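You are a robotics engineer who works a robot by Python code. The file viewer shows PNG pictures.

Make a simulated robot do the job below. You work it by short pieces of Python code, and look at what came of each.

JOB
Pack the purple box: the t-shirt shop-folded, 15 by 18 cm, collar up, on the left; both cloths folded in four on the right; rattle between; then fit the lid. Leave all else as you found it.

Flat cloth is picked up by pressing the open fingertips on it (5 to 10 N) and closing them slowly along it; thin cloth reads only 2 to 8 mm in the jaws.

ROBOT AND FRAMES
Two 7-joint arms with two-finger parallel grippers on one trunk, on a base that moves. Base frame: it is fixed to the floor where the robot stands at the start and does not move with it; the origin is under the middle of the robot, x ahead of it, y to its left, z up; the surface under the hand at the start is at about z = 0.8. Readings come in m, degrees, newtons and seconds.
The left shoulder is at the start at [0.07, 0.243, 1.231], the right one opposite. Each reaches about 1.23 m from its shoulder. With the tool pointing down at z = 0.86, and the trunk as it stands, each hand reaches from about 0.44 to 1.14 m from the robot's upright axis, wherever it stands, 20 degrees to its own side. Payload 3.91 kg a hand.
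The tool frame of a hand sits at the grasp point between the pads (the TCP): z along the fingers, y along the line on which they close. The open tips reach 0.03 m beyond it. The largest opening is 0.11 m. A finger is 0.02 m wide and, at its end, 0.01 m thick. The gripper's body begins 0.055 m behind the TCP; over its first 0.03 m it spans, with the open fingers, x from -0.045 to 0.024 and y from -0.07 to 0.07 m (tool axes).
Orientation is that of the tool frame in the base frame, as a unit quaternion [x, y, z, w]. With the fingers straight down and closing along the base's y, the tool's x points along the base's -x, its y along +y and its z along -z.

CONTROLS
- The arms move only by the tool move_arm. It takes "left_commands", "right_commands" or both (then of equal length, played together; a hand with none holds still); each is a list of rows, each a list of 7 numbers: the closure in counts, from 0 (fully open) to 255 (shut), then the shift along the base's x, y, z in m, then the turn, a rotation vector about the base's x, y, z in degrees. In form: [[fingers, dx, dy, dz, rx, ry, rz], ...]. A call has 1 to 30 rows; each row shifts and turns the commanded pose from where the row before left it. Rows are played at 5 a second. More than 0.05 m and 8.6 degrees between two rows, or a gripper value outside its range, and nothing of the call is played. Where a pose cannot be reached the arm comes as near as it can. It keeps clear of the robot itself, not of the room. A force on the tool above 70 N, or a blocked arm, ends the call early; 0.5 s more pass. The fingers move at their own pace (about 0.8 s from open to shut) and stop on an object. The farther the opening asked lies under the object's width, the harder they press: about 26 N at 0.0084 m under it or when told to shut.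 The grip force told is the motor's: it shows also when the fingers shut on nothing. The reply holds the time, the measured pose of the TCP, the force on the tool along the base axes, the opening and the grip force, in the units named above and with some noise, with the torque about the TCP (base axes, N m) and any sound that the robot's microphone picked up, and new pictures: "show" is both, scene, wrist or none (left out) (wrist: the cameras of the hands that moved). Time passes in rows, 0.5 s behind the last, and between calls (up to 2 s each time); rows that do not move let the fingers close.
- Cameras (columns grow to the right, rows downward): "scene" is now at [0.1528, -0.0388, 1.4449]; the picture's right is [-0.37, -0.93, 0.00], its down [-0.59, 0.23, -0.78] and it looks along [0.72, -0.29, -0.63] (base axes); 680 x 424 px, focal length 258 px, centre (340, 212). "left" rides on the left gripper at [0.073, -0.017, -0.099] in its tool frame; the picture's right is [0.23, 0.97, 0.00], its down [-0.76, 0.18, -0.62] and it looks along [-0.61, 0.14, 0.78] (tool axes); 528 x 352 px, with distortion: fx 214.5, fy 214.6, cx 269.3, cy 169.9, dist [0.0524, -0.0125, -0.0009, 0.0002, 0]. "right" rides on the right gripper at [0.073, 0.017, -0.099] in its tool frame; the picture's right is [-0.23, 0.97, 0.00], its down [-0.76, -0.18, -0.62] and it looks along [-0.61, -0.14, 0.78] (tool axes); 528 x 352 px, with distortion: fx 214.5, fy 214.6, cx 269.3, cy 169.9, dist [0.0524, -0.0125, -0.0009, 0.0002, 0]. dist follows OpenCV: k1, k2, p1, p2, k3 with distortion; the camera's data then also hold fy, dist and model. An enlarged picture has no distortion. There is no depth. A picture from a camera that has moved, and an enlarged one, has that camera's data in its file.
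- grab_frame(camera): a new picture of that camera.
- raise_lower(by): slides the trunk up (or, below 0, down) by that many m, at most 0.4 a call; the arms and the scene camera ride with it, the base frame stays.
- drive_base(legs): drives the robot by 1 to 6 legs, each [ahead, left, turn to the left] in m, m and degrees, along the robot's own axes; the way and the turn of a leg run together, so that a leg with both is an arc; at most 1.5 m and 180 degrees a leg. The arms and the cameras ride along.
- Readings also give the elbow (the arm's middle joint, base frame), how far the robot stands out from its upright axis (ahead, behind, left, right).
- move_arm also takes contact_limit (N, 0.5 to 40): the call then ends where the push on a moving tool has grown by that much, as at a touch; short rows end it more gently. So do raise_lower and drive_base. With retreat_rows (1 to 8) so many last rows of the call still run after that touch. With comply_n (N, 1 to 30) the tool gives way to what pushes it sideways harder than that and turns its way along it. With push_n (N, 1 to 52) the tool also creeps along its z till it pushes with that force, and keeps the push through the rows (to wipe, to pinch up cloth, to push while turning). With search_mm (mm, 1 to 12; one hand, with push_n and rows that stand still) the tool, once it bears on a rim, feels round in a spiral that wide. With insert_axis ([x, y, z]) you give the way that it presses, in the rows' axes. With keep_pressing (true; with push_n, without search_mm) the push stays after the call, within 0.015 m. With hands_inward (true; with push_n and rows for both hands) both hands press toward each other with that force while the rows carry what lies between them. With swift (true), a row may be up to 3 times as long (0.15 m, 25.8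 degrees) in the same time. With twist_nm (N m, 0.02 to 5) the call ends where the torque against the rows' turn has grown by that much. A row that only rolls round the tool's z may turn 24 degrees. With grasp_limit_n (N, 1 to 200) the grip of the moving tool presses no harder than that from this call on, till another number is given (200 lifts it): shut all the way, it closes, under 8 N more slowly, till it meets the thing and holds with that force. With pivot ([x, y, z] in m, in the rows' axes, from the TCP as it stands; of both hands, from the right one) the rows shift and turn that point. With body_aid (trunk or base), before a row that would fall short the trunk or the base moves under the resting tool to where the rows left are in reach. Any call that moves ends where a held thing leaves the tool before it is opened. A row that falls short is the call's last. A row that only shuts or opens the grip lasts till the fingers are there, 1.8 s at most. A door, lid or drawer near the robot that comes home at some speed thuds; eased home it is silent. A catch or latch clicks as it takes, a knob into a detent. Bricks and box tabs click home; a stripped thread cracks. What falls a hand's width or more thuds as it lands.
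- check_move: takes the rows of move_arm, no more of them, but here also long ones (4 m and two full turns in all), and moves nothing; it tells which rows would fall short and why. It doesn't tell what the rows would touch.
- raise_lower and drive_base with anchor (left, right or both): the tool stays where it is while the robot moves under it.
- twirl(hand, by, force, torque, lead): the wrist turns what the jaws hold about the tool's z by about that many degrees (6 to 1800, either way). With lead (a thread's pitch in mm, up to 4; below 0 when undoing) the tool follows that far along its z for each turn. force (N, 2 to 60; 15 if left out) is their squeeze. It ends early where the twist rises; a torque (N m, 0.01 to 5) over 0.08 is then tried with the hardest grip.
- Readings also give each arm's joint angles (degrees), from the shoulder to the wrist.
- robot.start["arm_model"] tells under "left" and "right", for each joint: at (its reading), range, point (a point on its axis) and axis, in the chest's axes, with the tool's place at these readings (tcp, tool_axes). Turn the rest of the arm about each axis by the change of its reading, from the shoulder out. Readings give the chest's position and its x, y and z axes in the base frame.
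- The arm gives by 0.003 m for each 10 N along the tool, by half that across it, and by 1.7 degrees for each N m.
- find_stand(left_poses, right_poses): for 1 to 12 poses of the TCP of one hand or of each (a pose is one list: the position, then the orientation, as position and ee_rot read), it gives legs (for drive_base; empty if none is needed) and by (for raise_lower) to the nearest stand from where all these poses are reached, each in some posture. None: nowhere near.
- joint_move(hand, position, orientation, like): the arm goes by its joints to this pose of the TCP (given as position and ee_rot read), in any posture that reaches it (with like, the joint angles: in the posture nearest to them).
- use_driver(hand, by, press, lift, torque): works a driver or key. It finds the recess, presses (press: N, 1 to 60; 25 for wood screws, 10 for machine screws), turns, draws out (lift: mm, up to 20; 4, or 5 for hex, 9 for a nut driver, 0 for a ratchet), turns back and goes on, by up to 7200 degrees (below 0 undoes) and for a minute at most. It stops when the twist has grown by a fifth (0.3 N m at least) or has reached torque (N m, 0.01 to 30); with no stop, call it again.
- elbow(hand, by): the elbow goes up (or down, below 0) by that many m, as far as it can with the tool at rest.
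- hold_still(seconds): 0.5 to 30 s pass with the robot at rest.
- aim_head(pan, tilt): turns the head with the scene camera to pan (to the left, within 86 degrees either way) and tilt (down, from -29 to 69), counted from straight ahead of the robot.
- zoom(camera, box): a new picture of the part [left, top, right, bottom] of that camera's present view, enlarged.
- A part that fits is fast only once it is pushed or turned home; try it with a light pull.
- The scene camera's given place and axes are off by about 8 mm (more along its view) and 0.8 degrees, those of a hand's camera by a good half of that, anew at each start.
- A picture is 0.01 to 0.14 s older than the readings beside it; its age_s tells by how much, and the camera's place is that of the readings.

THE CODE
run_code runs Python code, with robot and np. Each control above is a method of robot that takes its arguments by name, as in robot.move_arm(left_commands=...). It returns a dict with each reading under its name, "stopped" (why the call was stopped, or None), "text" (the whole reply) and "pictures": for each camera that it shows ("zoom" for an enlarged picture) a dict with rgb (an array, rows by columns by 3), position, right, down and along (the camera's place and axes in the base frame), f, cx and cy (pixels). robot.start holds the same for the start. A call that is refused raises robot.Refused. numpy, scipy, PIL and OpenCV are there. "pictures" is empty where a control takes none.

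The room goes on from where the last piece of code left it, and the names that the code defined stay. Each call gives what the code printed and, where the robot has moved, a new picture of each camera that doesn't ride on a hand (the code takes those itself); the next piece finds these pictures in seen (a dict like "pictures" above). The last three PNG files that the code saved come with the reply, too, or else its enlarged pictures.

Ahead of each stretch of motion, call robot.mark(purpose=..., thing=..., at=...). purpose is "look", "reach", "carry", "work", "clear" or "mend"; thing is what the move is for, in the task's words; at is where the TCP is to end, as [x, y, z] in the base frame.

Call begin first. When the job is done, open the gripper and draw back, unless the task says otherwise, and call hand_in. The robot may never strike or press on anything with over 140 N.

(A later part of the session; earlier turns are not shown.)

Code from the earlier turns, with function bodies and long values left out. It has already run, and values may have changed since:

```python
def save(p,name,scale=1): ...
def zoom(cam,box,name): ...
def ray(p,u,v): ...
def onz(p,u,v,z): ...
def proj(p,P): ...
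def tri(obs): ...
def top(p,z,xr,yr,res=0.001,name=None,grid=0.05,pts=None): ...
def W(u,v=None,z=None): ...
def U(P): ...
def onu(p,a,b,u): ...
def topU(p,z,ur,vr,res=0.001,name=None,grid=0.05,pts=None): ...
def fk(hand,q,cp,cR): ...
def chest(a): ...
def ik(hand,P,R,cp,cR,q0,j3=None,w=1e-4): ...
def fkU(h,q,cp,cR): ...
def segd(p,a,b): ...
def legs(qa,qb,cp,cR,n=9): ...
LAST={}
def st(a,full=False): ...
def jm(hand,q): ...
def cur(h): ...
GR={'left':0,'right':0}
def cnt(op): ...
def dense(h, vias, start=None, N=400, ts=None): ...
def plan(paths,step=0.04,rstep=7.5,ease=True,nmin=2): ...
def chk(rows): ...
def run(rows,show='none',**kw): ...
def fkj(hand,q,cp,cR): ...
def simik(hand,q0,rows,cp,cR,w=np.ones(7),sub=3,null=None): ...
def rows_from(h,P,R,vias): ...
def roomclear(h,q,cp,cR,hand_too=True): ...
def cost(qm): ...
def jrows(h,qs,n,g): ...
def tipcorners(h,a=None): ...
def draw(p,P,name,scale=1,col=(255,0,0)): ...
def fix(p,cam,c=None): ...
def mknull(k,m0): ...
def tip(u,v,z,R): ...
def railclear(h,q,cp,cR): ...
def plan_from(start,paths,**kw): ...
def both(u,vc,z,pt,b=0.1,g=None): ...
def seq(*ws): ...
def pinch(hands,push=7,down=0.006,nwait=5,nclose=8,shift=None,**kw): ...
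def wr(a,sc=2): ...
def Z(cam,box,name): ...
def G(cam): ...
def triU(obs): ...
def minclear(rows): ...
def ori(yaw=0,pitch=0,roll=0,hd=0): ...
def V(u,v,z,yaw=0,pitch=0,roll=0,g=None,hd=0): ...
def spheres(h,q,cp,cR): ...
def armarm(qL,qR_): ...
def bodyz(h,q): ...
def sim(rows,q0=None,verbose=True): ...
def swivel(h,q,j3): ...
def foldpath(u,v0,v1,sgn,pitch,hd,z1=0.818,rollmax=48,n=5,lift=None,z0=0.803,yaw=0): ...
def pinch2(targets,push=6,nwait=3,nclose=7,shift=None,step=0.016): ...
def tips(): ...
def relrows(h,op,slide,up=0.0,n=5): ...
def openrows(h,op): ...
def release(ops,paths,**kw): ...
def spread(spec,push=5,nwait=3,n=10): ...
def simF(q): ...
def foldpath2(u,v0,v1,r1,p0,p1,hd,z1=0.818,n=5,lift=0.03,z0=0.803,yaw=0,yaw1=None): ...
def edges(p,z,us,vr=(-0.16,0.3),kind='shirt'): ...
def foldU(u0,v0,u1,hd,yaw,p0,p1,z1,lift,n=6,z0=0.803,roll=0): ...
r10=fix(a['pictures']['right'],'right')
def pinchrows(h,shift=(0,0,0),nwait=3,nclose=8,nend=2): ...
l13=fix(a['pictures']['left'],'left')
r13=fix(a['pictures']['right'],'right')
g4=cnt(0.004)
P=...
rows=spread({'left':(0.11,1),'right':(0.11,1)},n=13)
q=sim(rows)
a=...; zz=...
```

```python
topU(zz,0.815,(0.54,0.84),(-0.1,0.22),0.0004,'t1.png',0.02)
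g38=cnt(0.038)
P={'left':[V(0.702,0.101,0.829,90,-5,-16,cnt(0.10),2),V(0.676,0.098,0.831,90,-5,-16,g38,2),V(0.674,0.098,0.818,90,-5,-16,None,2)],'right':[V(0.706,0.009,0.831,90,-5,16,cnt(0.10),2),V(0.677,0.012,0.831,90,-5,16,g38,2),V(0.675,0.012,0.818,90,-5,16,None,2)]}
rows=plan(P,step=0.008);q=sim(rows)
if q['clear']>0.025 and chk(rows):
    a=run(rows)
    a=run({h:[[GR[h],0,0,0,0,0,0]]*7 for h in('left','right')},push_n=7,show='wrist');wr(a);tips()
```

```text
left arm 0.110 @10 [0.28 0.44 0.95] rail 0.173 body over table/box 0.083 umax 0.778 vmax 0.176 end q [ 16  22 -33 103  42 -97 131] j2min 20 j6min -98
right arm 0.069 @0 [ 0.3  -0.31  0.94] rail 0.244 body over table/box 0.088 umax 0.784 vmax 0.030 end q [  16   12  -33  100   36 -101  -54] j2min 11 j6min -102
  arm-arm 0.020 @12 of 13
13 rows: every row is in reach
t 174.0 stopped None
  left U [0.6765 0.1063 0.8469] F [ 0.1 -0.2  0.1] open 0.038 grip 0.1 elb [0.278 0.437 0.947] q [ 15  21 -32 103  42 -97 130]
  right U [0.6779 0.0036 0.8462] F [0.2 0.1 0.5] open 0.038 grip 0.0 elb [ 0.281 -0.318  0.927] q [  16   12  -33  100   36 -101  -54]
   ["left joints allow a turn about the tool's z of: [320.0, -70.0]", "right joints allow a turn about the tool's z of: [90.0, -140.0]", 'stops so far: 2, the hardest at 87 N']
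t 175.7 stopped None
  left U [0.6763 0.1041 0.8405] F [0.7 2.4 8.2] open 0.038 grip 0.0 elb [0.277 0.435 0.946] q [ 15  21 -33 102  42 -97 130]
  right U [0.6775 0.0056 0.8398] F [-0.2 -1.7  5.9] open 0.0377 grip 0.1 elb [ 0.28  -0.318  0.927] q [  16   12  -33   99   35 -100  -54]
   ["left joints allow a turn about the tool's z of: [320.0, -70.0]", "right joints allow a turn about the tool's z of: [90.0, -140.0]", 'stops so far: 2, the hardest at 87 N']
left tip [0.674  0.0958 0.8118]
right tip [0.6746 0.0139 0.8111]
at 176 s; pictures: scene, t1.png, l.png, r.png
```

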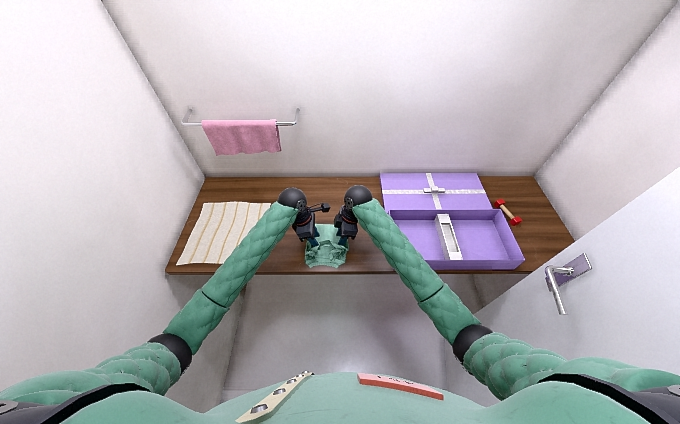

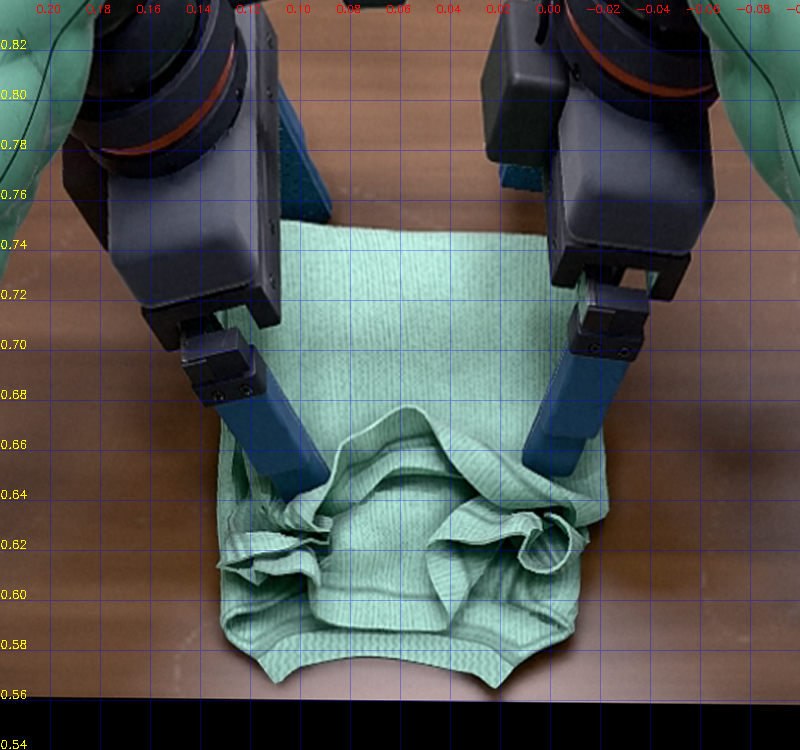

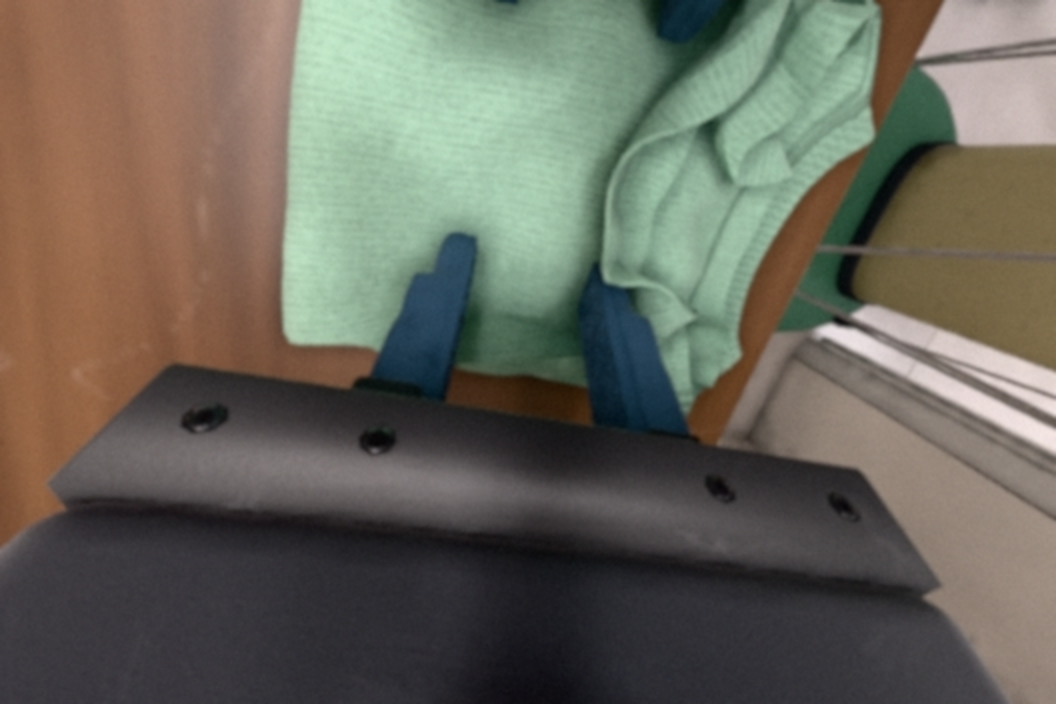

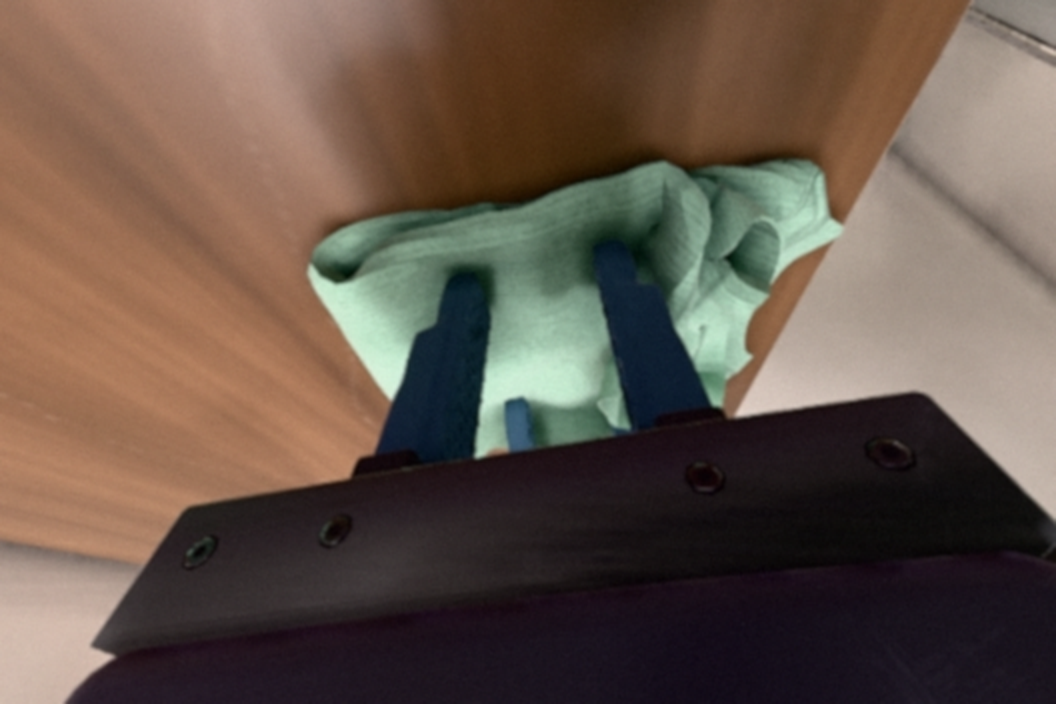

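```python
rows=spread({'left':(0.11,1),'right':(0.11,1)},nwait=0,n=11)
for h in rows:
    for r_ in rows[h][:11]: r_[3]-=0.0008/11
a=run(rows,show='wrist');wr(a);zz=Z('scene',[292,205,362,275],'z1.png');tips()
```

```text
t 179.3 stopped None
  left U [0.6402 0.1032 0.8432] F [ 2.3 -0.2  5.6] open 0.1097 grip 0.3 elb [0.247 0.444 0.94 ] q [ 12  22 -32 107  41 -96 132]
  right U [0.6422 0.0046 0.8421] F [ 1.5 -0.3  4.5] open 0.11 grip 0.0 elb [ 0.252 -0.329  0.92 ] q [  13   13  -34  104   35 -100  -53]
   ["left joints allow a turn about the tool's z of: [330.0, -70.0]", "right joints allow a turn about the tool's z of: [90.0, -140.0]", 'stops so far: 2, the hardest at 87 N']
left tip [0.6382 0.0947 0.8145]
right tip [0.6396 0.013  0.8134]
at 179 s; pictures: scene, l.png, r.png, z1.png
```

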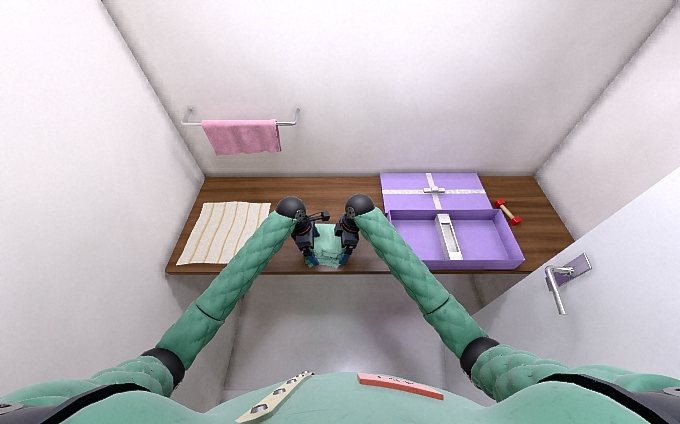

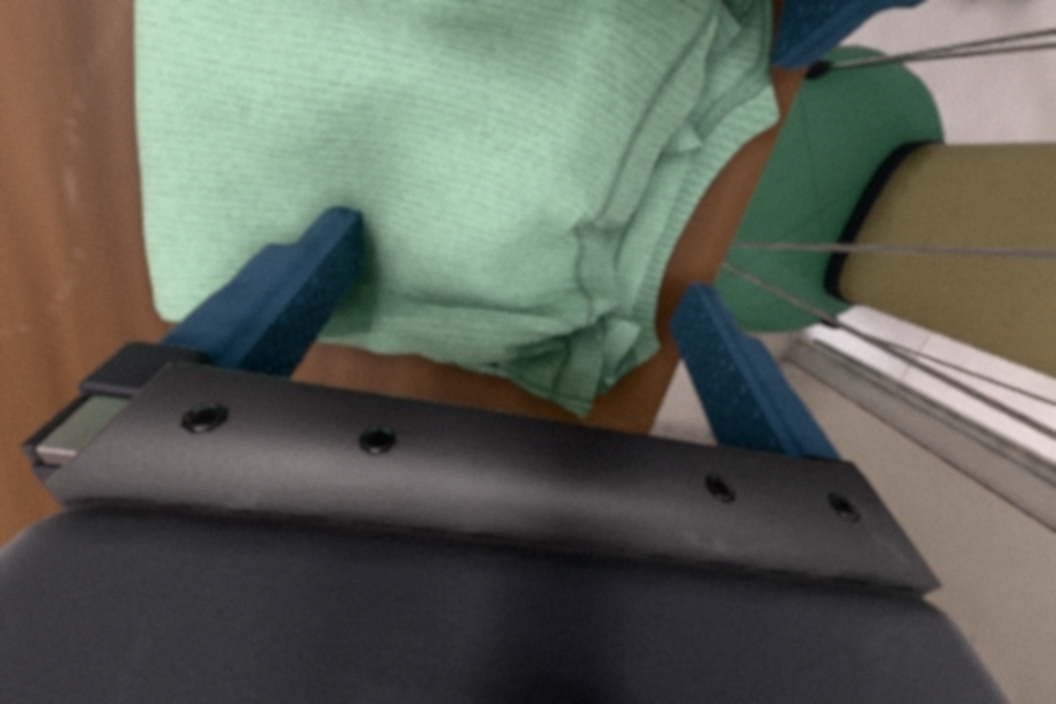

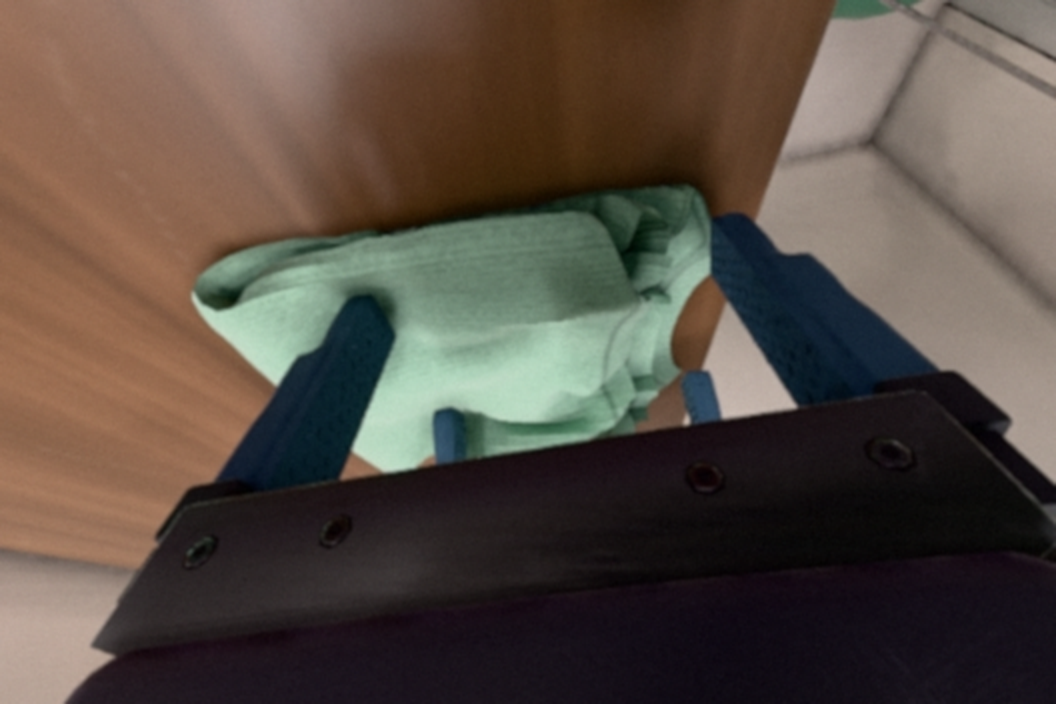

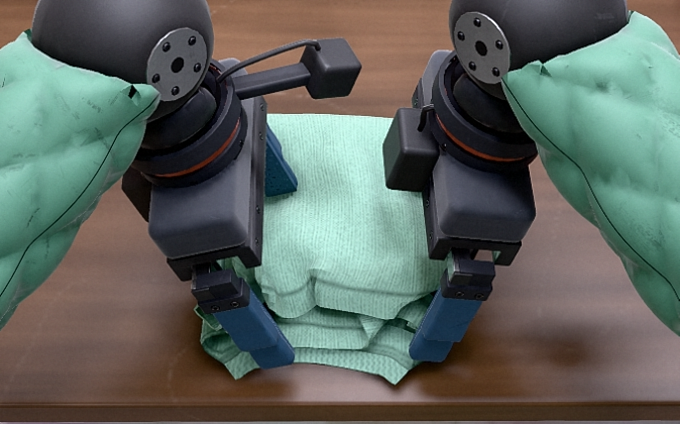

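```python
zb=Z('scene',[372,165,532,280],'z1.png');save(zb,'z1.png',2)
zd=Z('scene',[400,200,500,275],'z2.png');save(zd,'z2.png',2)
```

```text
at 179 s; pictures: z1.png, z2.png
```

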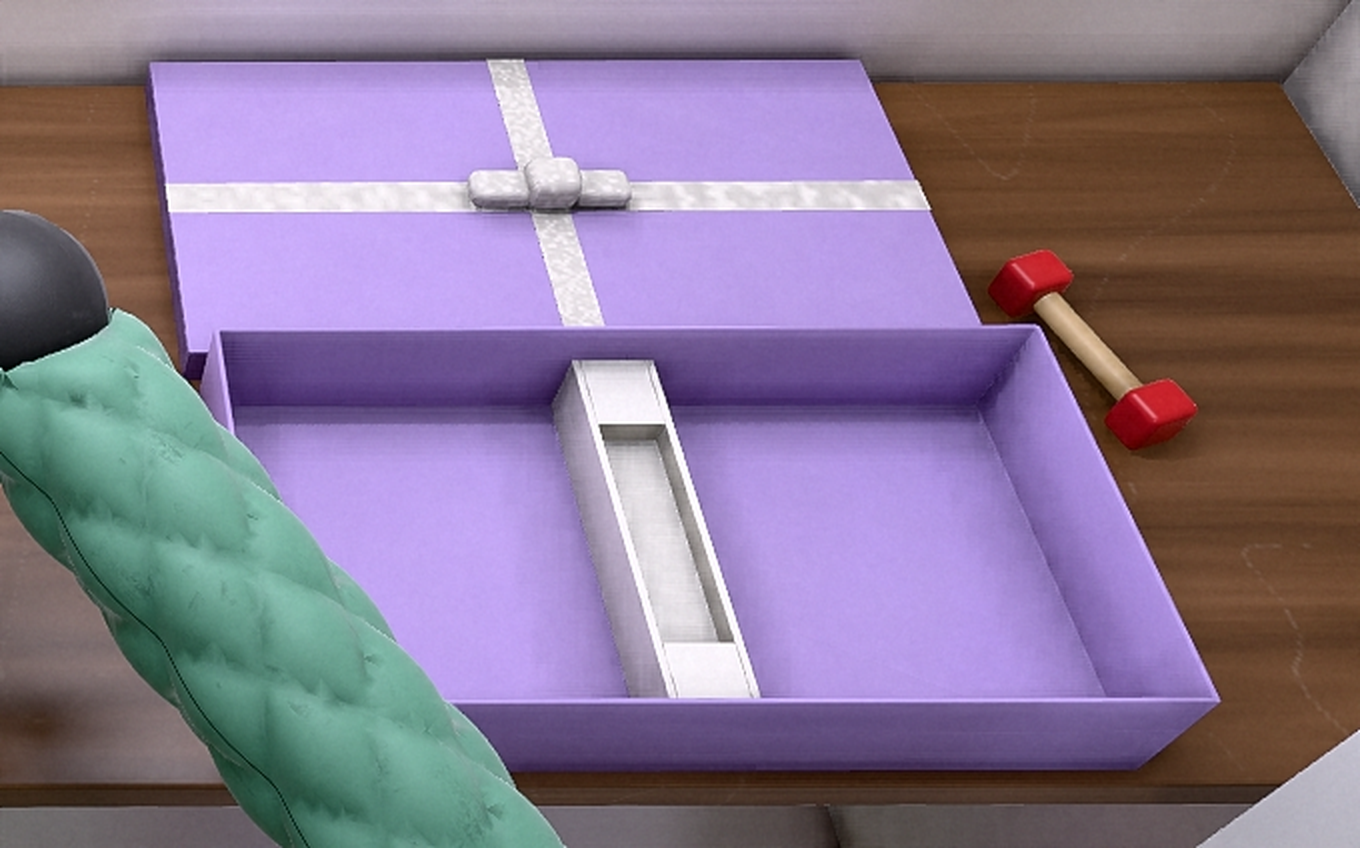

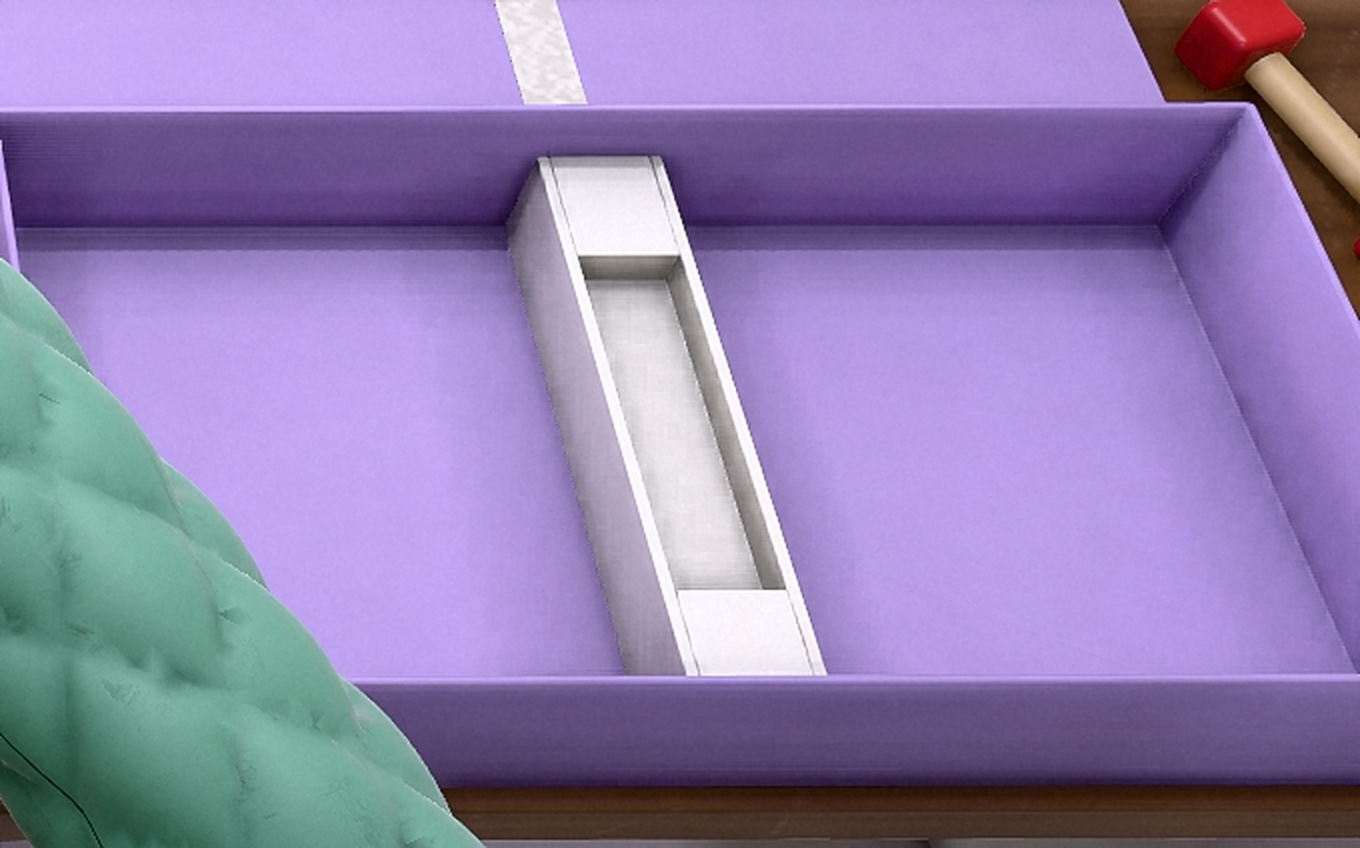

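```python
def vert(p,bot,topp,z0=0.7995):
    B=onz(p,bot[0]/2,bot[1]/2,z0);o,d=ray(p,topp[0]/2,topp[1]/2);t=((B-o)[:2]@d[:2])/(d[:2]@d[:2]);return U(B),U(o+t*d)
print('near right',vert(zb,(1138,768),(1221,701)))
print('far right inner',vert(zb,(981,405),(1037,329),0.802))
print('divider far left',vert(zd,(508,225),(540,157),0.802))
print('far left rim tri',triU([(zb,215/2,328/2),(r10,595/2,176/2)]),'lid corners',triU([(zb,151/2,62/2),(r10,865/2,146/2)]),triU([(zb,188/2,352/2),(r10,590/2,143/2)]))
for H in (0.872,0.878):
    print(H,[U(onz(zb,x/2,y/2,H)) for x,y in((215,327),(1040,325),(1221,701),(460,703))])
print([U(onz(zd,x/2,y/2,0.846)) for x,y in((540,157),(662,156),(688,674),(827,674),(580,256),(680,256),(678,590),(785,590))])
```

```text
near right (array([ 0.5622, -0.5955,  0.7995]), array([ 0.5622, -0.5955,  0.8675]))
far right inner (array([ 0.7715, -0.5992,  0.802 ]), array([ 0.7729, -0.5978,  0.8662]))
divider far left (array([ 0.7737, -0.3688,  0.802 ]), array([ 0.7741, -0.3682,  0.8408]))
far left rim tri (array([ 0.7542, -0.167 ,  0.8923]), [0.0038, 0.0038]) lid corners (array([ 1.0417, -0.1813,  0.7985]), [0.001, 0.001]) (array([ 0.7663, -0.1615,  0.86  ]), [0.0016, 0.0016])
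0.872 [array([ 0.7733, -0.1759,  0.872 ]), array([ 0.7709, -0.5957,  0.872 ]), array([ 0.5599, -0.5918,  0.872 ]), array([ 0.5624, -0.2562,  0.872 ])]
0.878 [array([ 0.7686, -0.1744,  0.878 ]), array([ 0.7662, -0.5908,  0.878 ]), array([ 0.5569, -0.587 ,  0.878 ]), array([ 0.5594, -0.254 ,  0.878 ])]
[array([ 0.7701, -0.3656,  0.846 ]), array([ 0.7701, -0.407 ,  0.846 ]), array([ 0.5773, -0.3622,  0.846 ]), array([ 0.5769, -0.4036,  0.846 ]), array([ 0.7292, -0.3687,  0.846 ]), array([ 0.7289, -0.4017,  0.846 ]), array([ 0.6054, -0.367 ,  0.846 ]), array([ 0.605 , -0.3994,  0.846 ])]
at 179 s; pictures: none, as the robot has not moved
```

```python
def two(u,vc,z,pt,g=None,b=0.046,rl=16,hd=0): return {'left':V(u,vc+b,z,90,pt,-rl,g,hd),'right':V(u,vc-b,z,90,pt,rl,g,hd)}
g33=cnt(0.033)
PA=seq(two(0.645,0.055,0.845,-4,cnt(0.10)),two(0.728,0.057,0.842,-10,g33),two(0.733,0.057,0.826,-12))
rowsA=plan(PA,step=0.03);q=sim(rowsA)
PL=seq(two(0.725,0.057,0.86,5),two(0.715,0.03,0.98,28),two(0.72,-0.09,1.05,35))
q1=sim(plan_from(two(0.722,0.057,0.808,-12),PL),q)
for jl,jr in ((None,None),(-60,-8),(-70,-12),(None,-8)):
    qq={'left':swivel('left',q1['left'],jl) if jl else q1['left'],'right':swivel('right',q1['right'],jr) if jr else q1['right']}
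    print('--',jl,jr,fkU('left',qq['left'],*chest(LAST))[2][3],fkU('right',qq['right'],*chest(LAST))[2][3],qq['right'].round())
    PM=seq(two(0.735,-0.274,1.05,30),two(0.745,-0.274,0.97,25),two(0.69,-0.274,0.90,22),two(0.61,-0.274,0.825,15))
    sim(plan_from(two(0.72,-0.09,1.05,35),PM),qq)
```

```text
left arm 0.100 @1 [0.26 0.45 0.95] rail 0.121 body over table/box 0.087 umax 0.821 vmax 0.179 end q [  23   19  -33   92   48 -102  125] j2min 18 j6min -102
right arm 0.078 @6 [ 0.35 -0.3   0.96] rail 0.212 body over table/box 0.087 umax 0.821 vmax 0.030 end q [  24   10  -32   89   41 -104  -55] j2min 10 j6min -104
  arm-arm 0.021 @0 of 7
left arm 0.102 @4 [0.3  0.45 0.96] rail 0.127 body over table/box 0.099 umax 0.816 vmax 0.178 end q [ 25  11 -42 120  10 -95 144] j2min 11 j6min -100
right arm 0.031 @11 [ 0.27 -0.45  0.97] rail 0.216 body over table/box 0.099 umax 0.816 vmax 0.029 end q [ 16  26 -23 127  25 -90 -47] j2min 10 j6min -102
  arm-arm 0.017 @11 of 12
-- None None [0.3624 0.345  0.9604] [ 0.2733 -0.447   0.9714] [ 16.  26. -23. 127.  25. -90. -47.]
left arm 0.186 @15 [0.3  0.23 0.93] rail 0.266 body over table/box 0.036 umax 0.779 vmax 0.005 end q [ 17   0 -53 100  10 -88 148] j2min -4 j6min -96
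right arm -0.057 @3 [ 0.23 -0.53  1.01] rail 0.361 body over table/box 0.037 umax 0.779 vmax -0.135 end q [ -6  39 -10 117  45 -78 -64] j2min 27 j6min -89
  arm-arm 0.017 @0 of 18
-- -60 -8 [0.4591 0.4538 1.0658] [ 0.2361 -0.2611  0.9092] [ 10.   5.  -8. 127.  14. -99. -69.]
left arm 0.126 @0 [0.46 0.43 1.06] rail 0.266 body over table/box 0.036 umax 0.779 vmax 0.005 end q [ 26   6 -63 100  18 -85 160] j2min 2 j6min -94
right arm 0.070 @7 [ 0.25 -0.37  0.93] rail 0.361 body over table/box 0.037 umax 0.779 vmax -0.135 end q [ -7  14   8 117  32 -95 -85] j2min 5 j6min -102
  arm-arm 0.017 @0 of 18
-- -70 -12 [0.4916 0.4795 1.1164] [ 0.2441 -0.319   0.9192] [ 11.  11. -12. 127.  18. -97. -63.]
left arm 0.102 @0 [0.5  0.45 1.1 ] rail 0.266 body over table/box 0.036 umax 0.779 vmax 0.005 end q [ 27   6 -64 100  19 -85 161] j2min 4 j6min -92
right arm 0.019 @17 [ 0.07 -0.42  0.93] rail 0.361 body over table/box 0.037 umax 0.779 vmax -0.135 end q [ -8  21   3 117  36 -91 -79] j2min 12 j6min -98
  arm-arm 0.017 @0 of 18
-- None -8 [0.3624 0.345  0.9604] [ 0.2361 -0.2611  0.9092] [ 10.   5.  -8. 127.  14. -99. -69.]
left arm 0.186 @15 [0.3  0.23 0.93] rail 0.266 body over table/box 0.036 umax 0.779 vmax 0.005 end q [ 17   0 -53 100  10 -88 148] j2min -4 j6min -96
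right arm 0.070 @7 [ 0.25 -0.37  0.93] rail 0.361 body over table/box 0.037 umax 0.779 vmax -0.135 end q [ -7  14   8 117  32 -95 -85] j2min 5 j6min -102
  arm-arm 0.017 @0 of 18
at 179 s; pictures: none, as the robot has not moved
```

```python
robot.mark(purpose='reach',thing='folded t-shirt',at=PA['right'][-1][0].tolist())
PA=seq(two(0.642,0.055,0.85,-4,cnt(0.108)),two(0.728,0.057,0.85,-10,g33),two(0.733,0.057,0.832,-12))
rowsA=plan(PA,step=0.025)
if chk(rowsA):
    a=run(rowsA,show='wrist');wr(a);zz=Z('scene',[292,205,362,275],'z1.png')
    l14=fix(a['pictures']['left'],'left');r14=fix(a['pictures']['right'],'right')
```

```text
10 rows: every row is in reach
t 182.0 stopped None
  left U [0.738  0.1103 0.8568] F [ 0.1  0.1 -0.4] open 0.0333 grip 0.1 elb [0.345 0.413 0.967] q [  23   19  -32   93   48 -104  126]
  right U [0.738  0.0026 0.8578] F [ 0.2 -0.3  0. ] open 0.0335 grip 0.2 elb [ 0.354 -0.31   0.957] q [  24   11  -34   90   43 -105  -53]
   ["left joints allow a turn about the tool's z of: [310.0, -60.0]", "right joints allow a turn about the tool's z of: [110.0, -130.0]", 'stops so far: 2, the hardest at 87 N']
at 182 s; pictures: scene, l.png, r.png, z1.png
```

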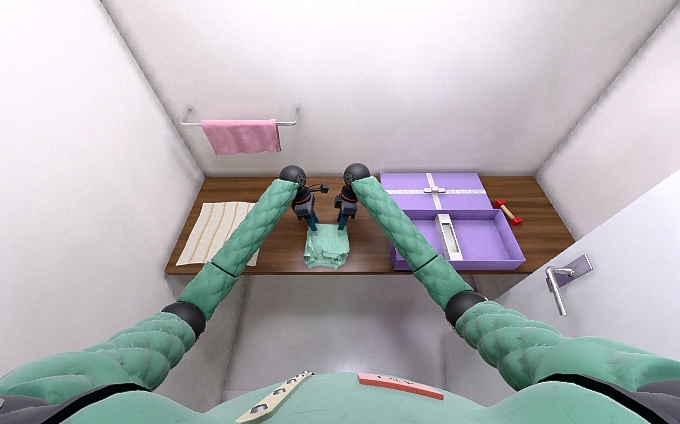

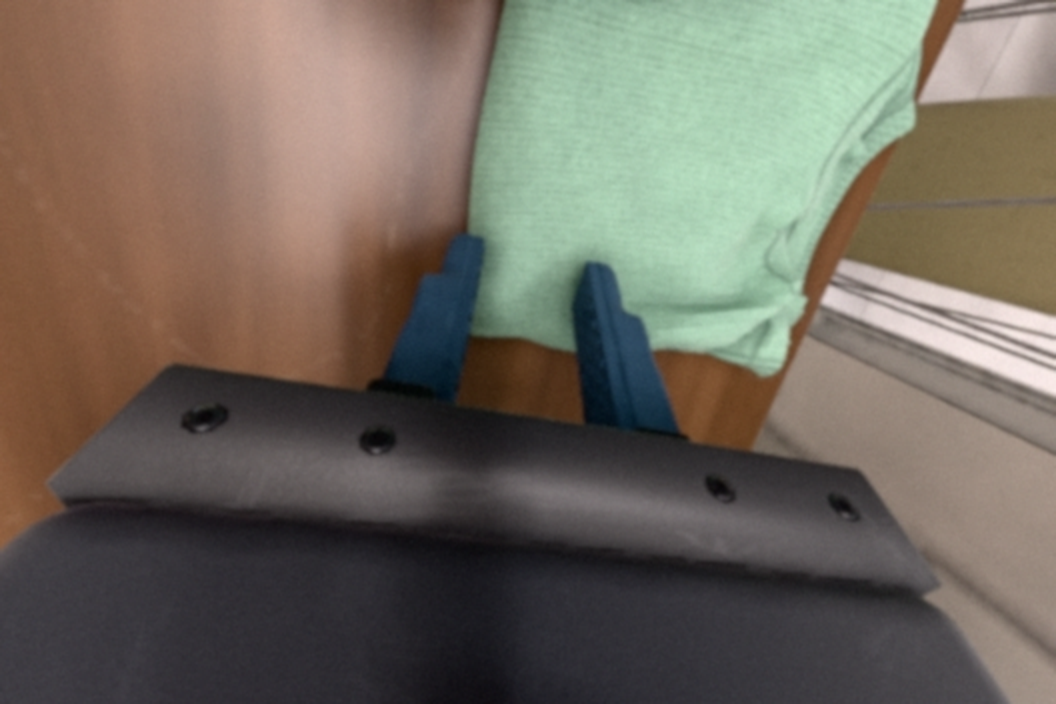

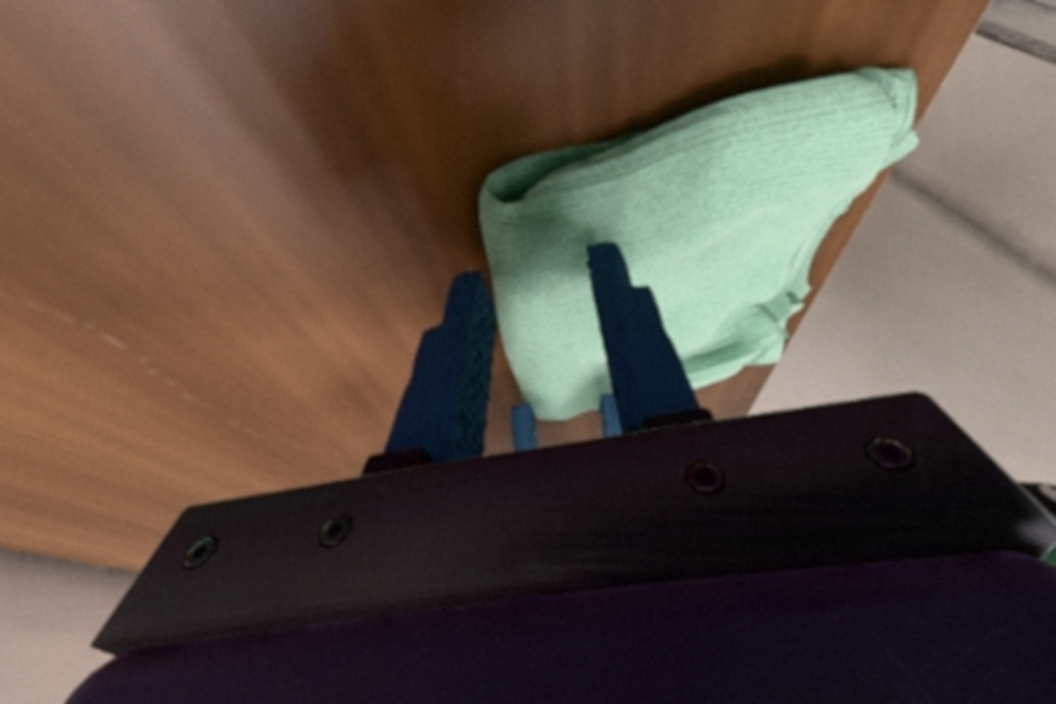

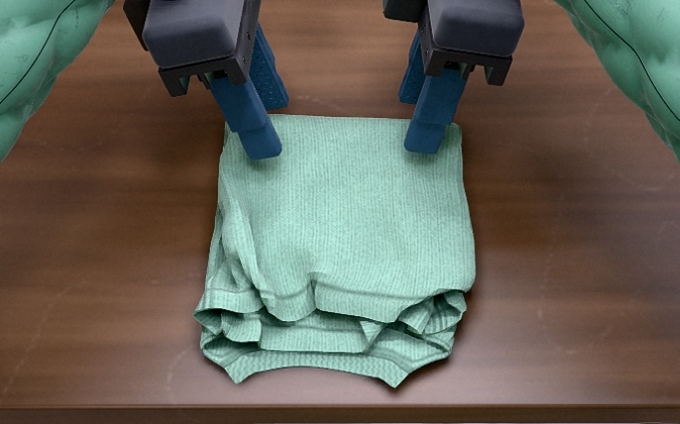

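```python
for z in (0.808,0.815): print(U(onz(r14,483/2,240/2,z)),U(onz(r14,492/2,285/2,z)),U(onz(l14,469/2,200/2,z)),U(onz(l14,468/2,235/2,z)),U(onz(zz,290,114,z)),U(onz(zz,410,120,z)))
topU(zz,0.815,(0.54,0.84),(-0.1,0.22),0.0004,'t1.png',0.02);
```

```text
[0.746  0.0027 0.808 ] [0.7485 0.0251 0.808 ] [0.7511 0.0819 0.808 ] [0.7503 0.094  0.808 ] [0.7557 0.0885 0.808 ] [0.7504 0.0121 0.808 ]
[ 0.7459 -0.0029  0.815 ] [0.7482 0.0183 0.815 ] [0.752  0.0811 0.815 ] [0.7513 0.0927 0.815 ] [0.7508 0.0879 0.815 ] [0.7455 0.0121 0.815 ]
at 182 s; pictures: t1.png
```

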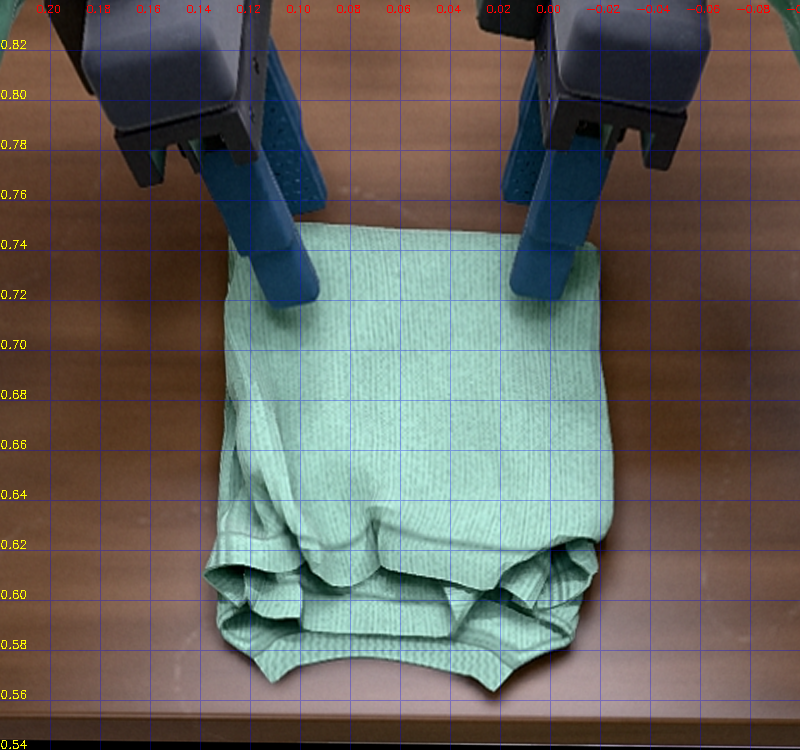

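```python
tg={'left':V(0.739,0.102,0.812,90,-12,-16,None,0),'right':V(0.735,0.009,0.812,90,-12,16,None,0)}
a=run(plan({h:[v] for h,v in tg.items()},step=0.012,nmin=2,ease=False))
rows={h:pinchrows(h,(-0.010,0,0),4,8,3) for h in tg}
a=run(rows,show='wrist',push_n=7,grasp_limit_n=12);wr(a);tips();zz=Z('scene',[292,205,362,275],'z1.png')
```

```text
t 183.0 stopped None
  left U [0.7457 0.1099 0.8411] F [-0.3 -0.1  0.2] open 0.0333 grip 0.0 elb [0.347 0.408 0.967] q [  24   18  -33   90   48 -102  124]
  right U [0.7407 0.0015 0.8405] F [ 0.2 -0.1  0.4] open 0.0335 grip 0.1 elb [ 0.35  -0.311  0.956] q [  24   11  -34   88   43 -102  -54]
   ["left joints allow a turn about the tool's z of: [310.0, -70.0]", "right joints allow a turn about the tool's z of: [110.0, -130.0]", 'stops so far: 2, the hardest at 87 N']
t 186.9 stopped None
  left U [0.7352 0.1081 0.837 ] F [0.  1.  8.6] open 0.0073 grip 12.4 elb [0.34  0.408 0.963] q [  22   18  -33   91   47 -102  125]
  right U [0.7306 0.0032 0.8358] F [0.9 0.2 8.1] open 0.0073 grip 15.3 elb [ 0.343 -0.312  0.952] q [  23   11  -34   89   43 -102  -54]
   ["left joints allow a turn about the tool's z of: [310.0, -70.0]", "right joints allow a turn about the tool's z of: [110.0, -130.0]", 'stops so far: 2, the hardest at 87 N']
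left tip [0.7287 0.1002 0.8088]
right tip [0.7243 0.0114 0.8076]
at 187 s; pictures: scene, l.png, r.png, z1.png
```

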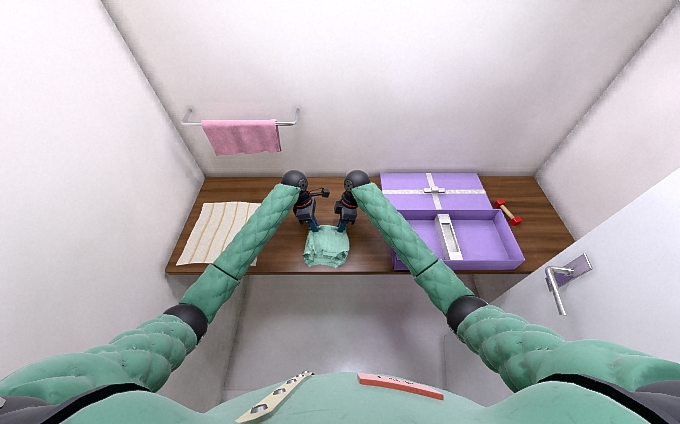

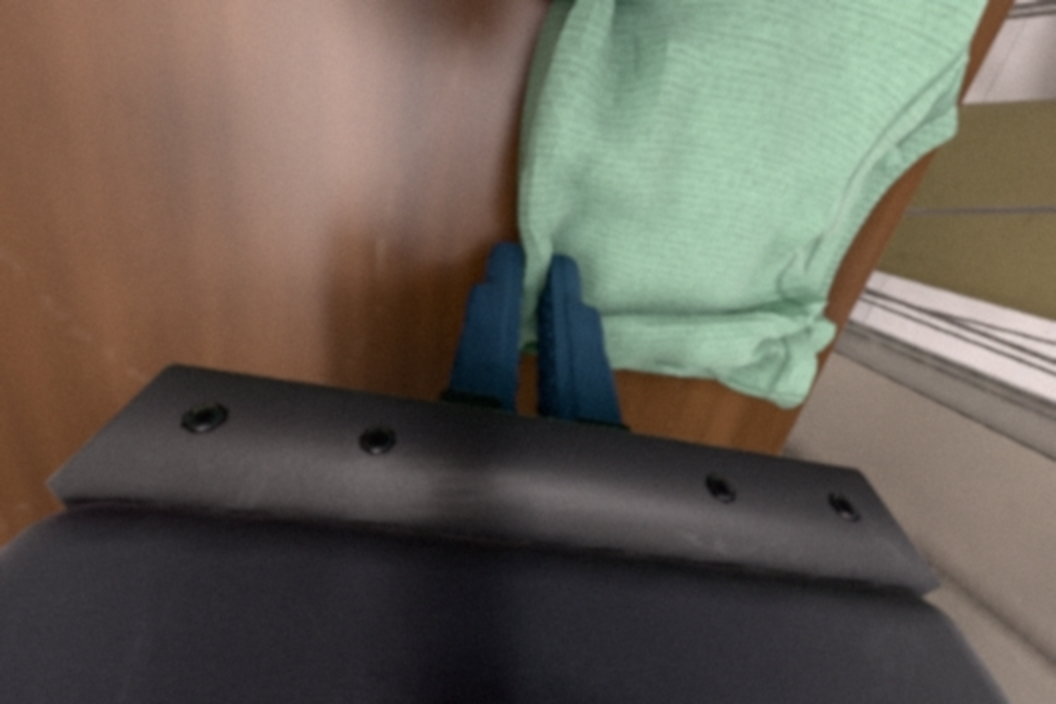

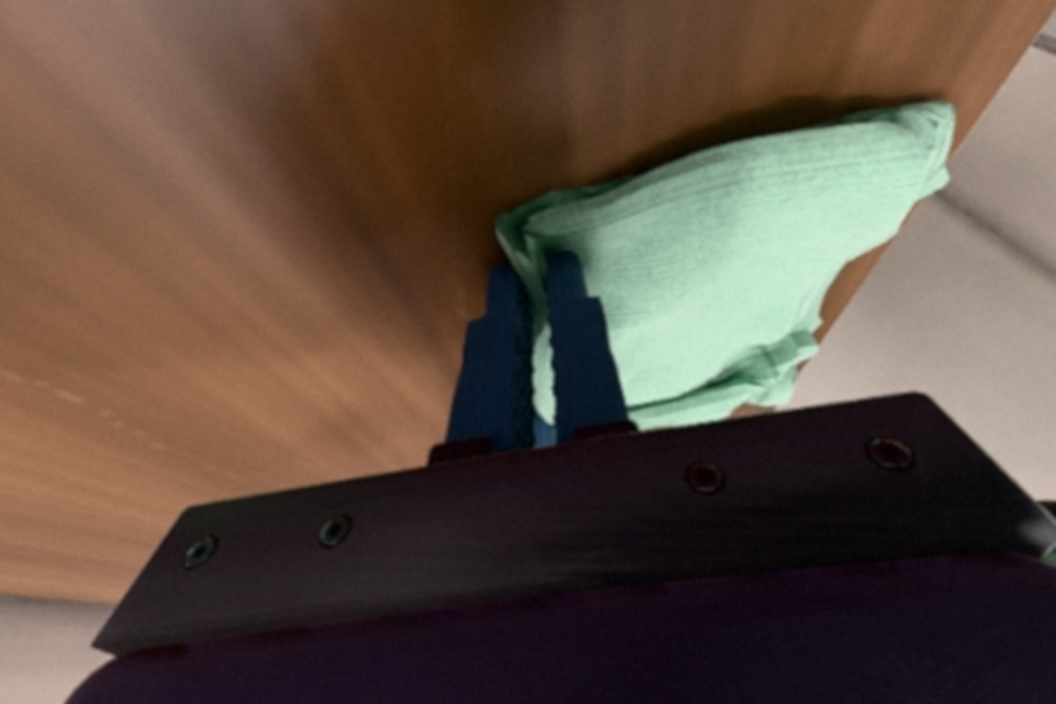

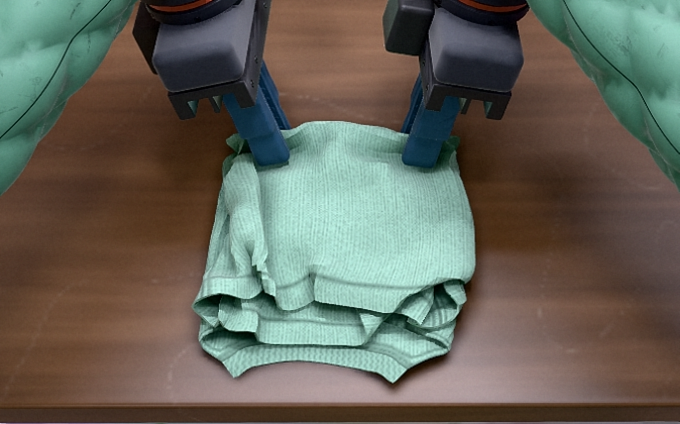

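```python
def two(u,vc,z,pt,g=None,b=0.0455,rl=16,hd=0,du=0.0): return {'left':V(u+du,vc+b,z,90,pt,-rl,g,hd),'right':V(u-du,vc-b,z,90,pt,rl,g,hd)}
PL=seq(two(0.722,0.056,0.86,0,du=0.002),two(0.715,0.045,0.97,18,du=0.001),two(0.72,-0.03,1.035,27))
rows=plan(PL,step=0.024);q=sim(rows)
robot.mark(purpose='carry',thing='folded t-shirt',at=two(0.61,-0.274,0.825,15)['right'][0].tolist())
if q['clear']>0.03 and chk(rows):
    a=run(rows,show='wrist');wr(a);zz=Z('scene',[280,150,400,270],'z1.png')
```

```text
left arm 0.103 @8 [0.3  0.45 0.96] rail 0.135 body over table/box 0.079 umax 0.813 vmax 0.176 end q [ 23  16 -37 121  20 -97 142] j2min 16 j6min -101
right arm 0.038 @14 [ 0.3  -0.41  0.97] rail 0.225 body over table/box 0.079 umax 0.809 vmax 0.029 end q [ 19  23 -29 124  27 -95 -44] j2min 11 j6min -101
  arm-arm 0.020 @14 of 15
15 rows: every row is in reach
t 191.1 stopped None
  left U [0.7047 0.0223 1.0585] F [ 0.4 -0.2 -0.4] open 0.0065 grip 10.2 elb [0.337 0.392 0.957] q [ 22  17 -37 122  20 -97 141]
  right U [ 0.7043 -0.0834  1.0586] F [ 0.1  0.4 -0.3] open 0.0065 grip 13.1 elb [ 0.297 -0.418  0.963] q [ 19  23 -29 124  26 -95 -44]
   ["left joints allow a turn about the tool's z of: [360.0, -50.0]", "right joints allow a turn about the tool's z of: [90.0, -210.0]", 'stops so far: 2, the hardest at 87 N']
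at 191 s; pictures: scene, l.png, r.png, z1.png
```

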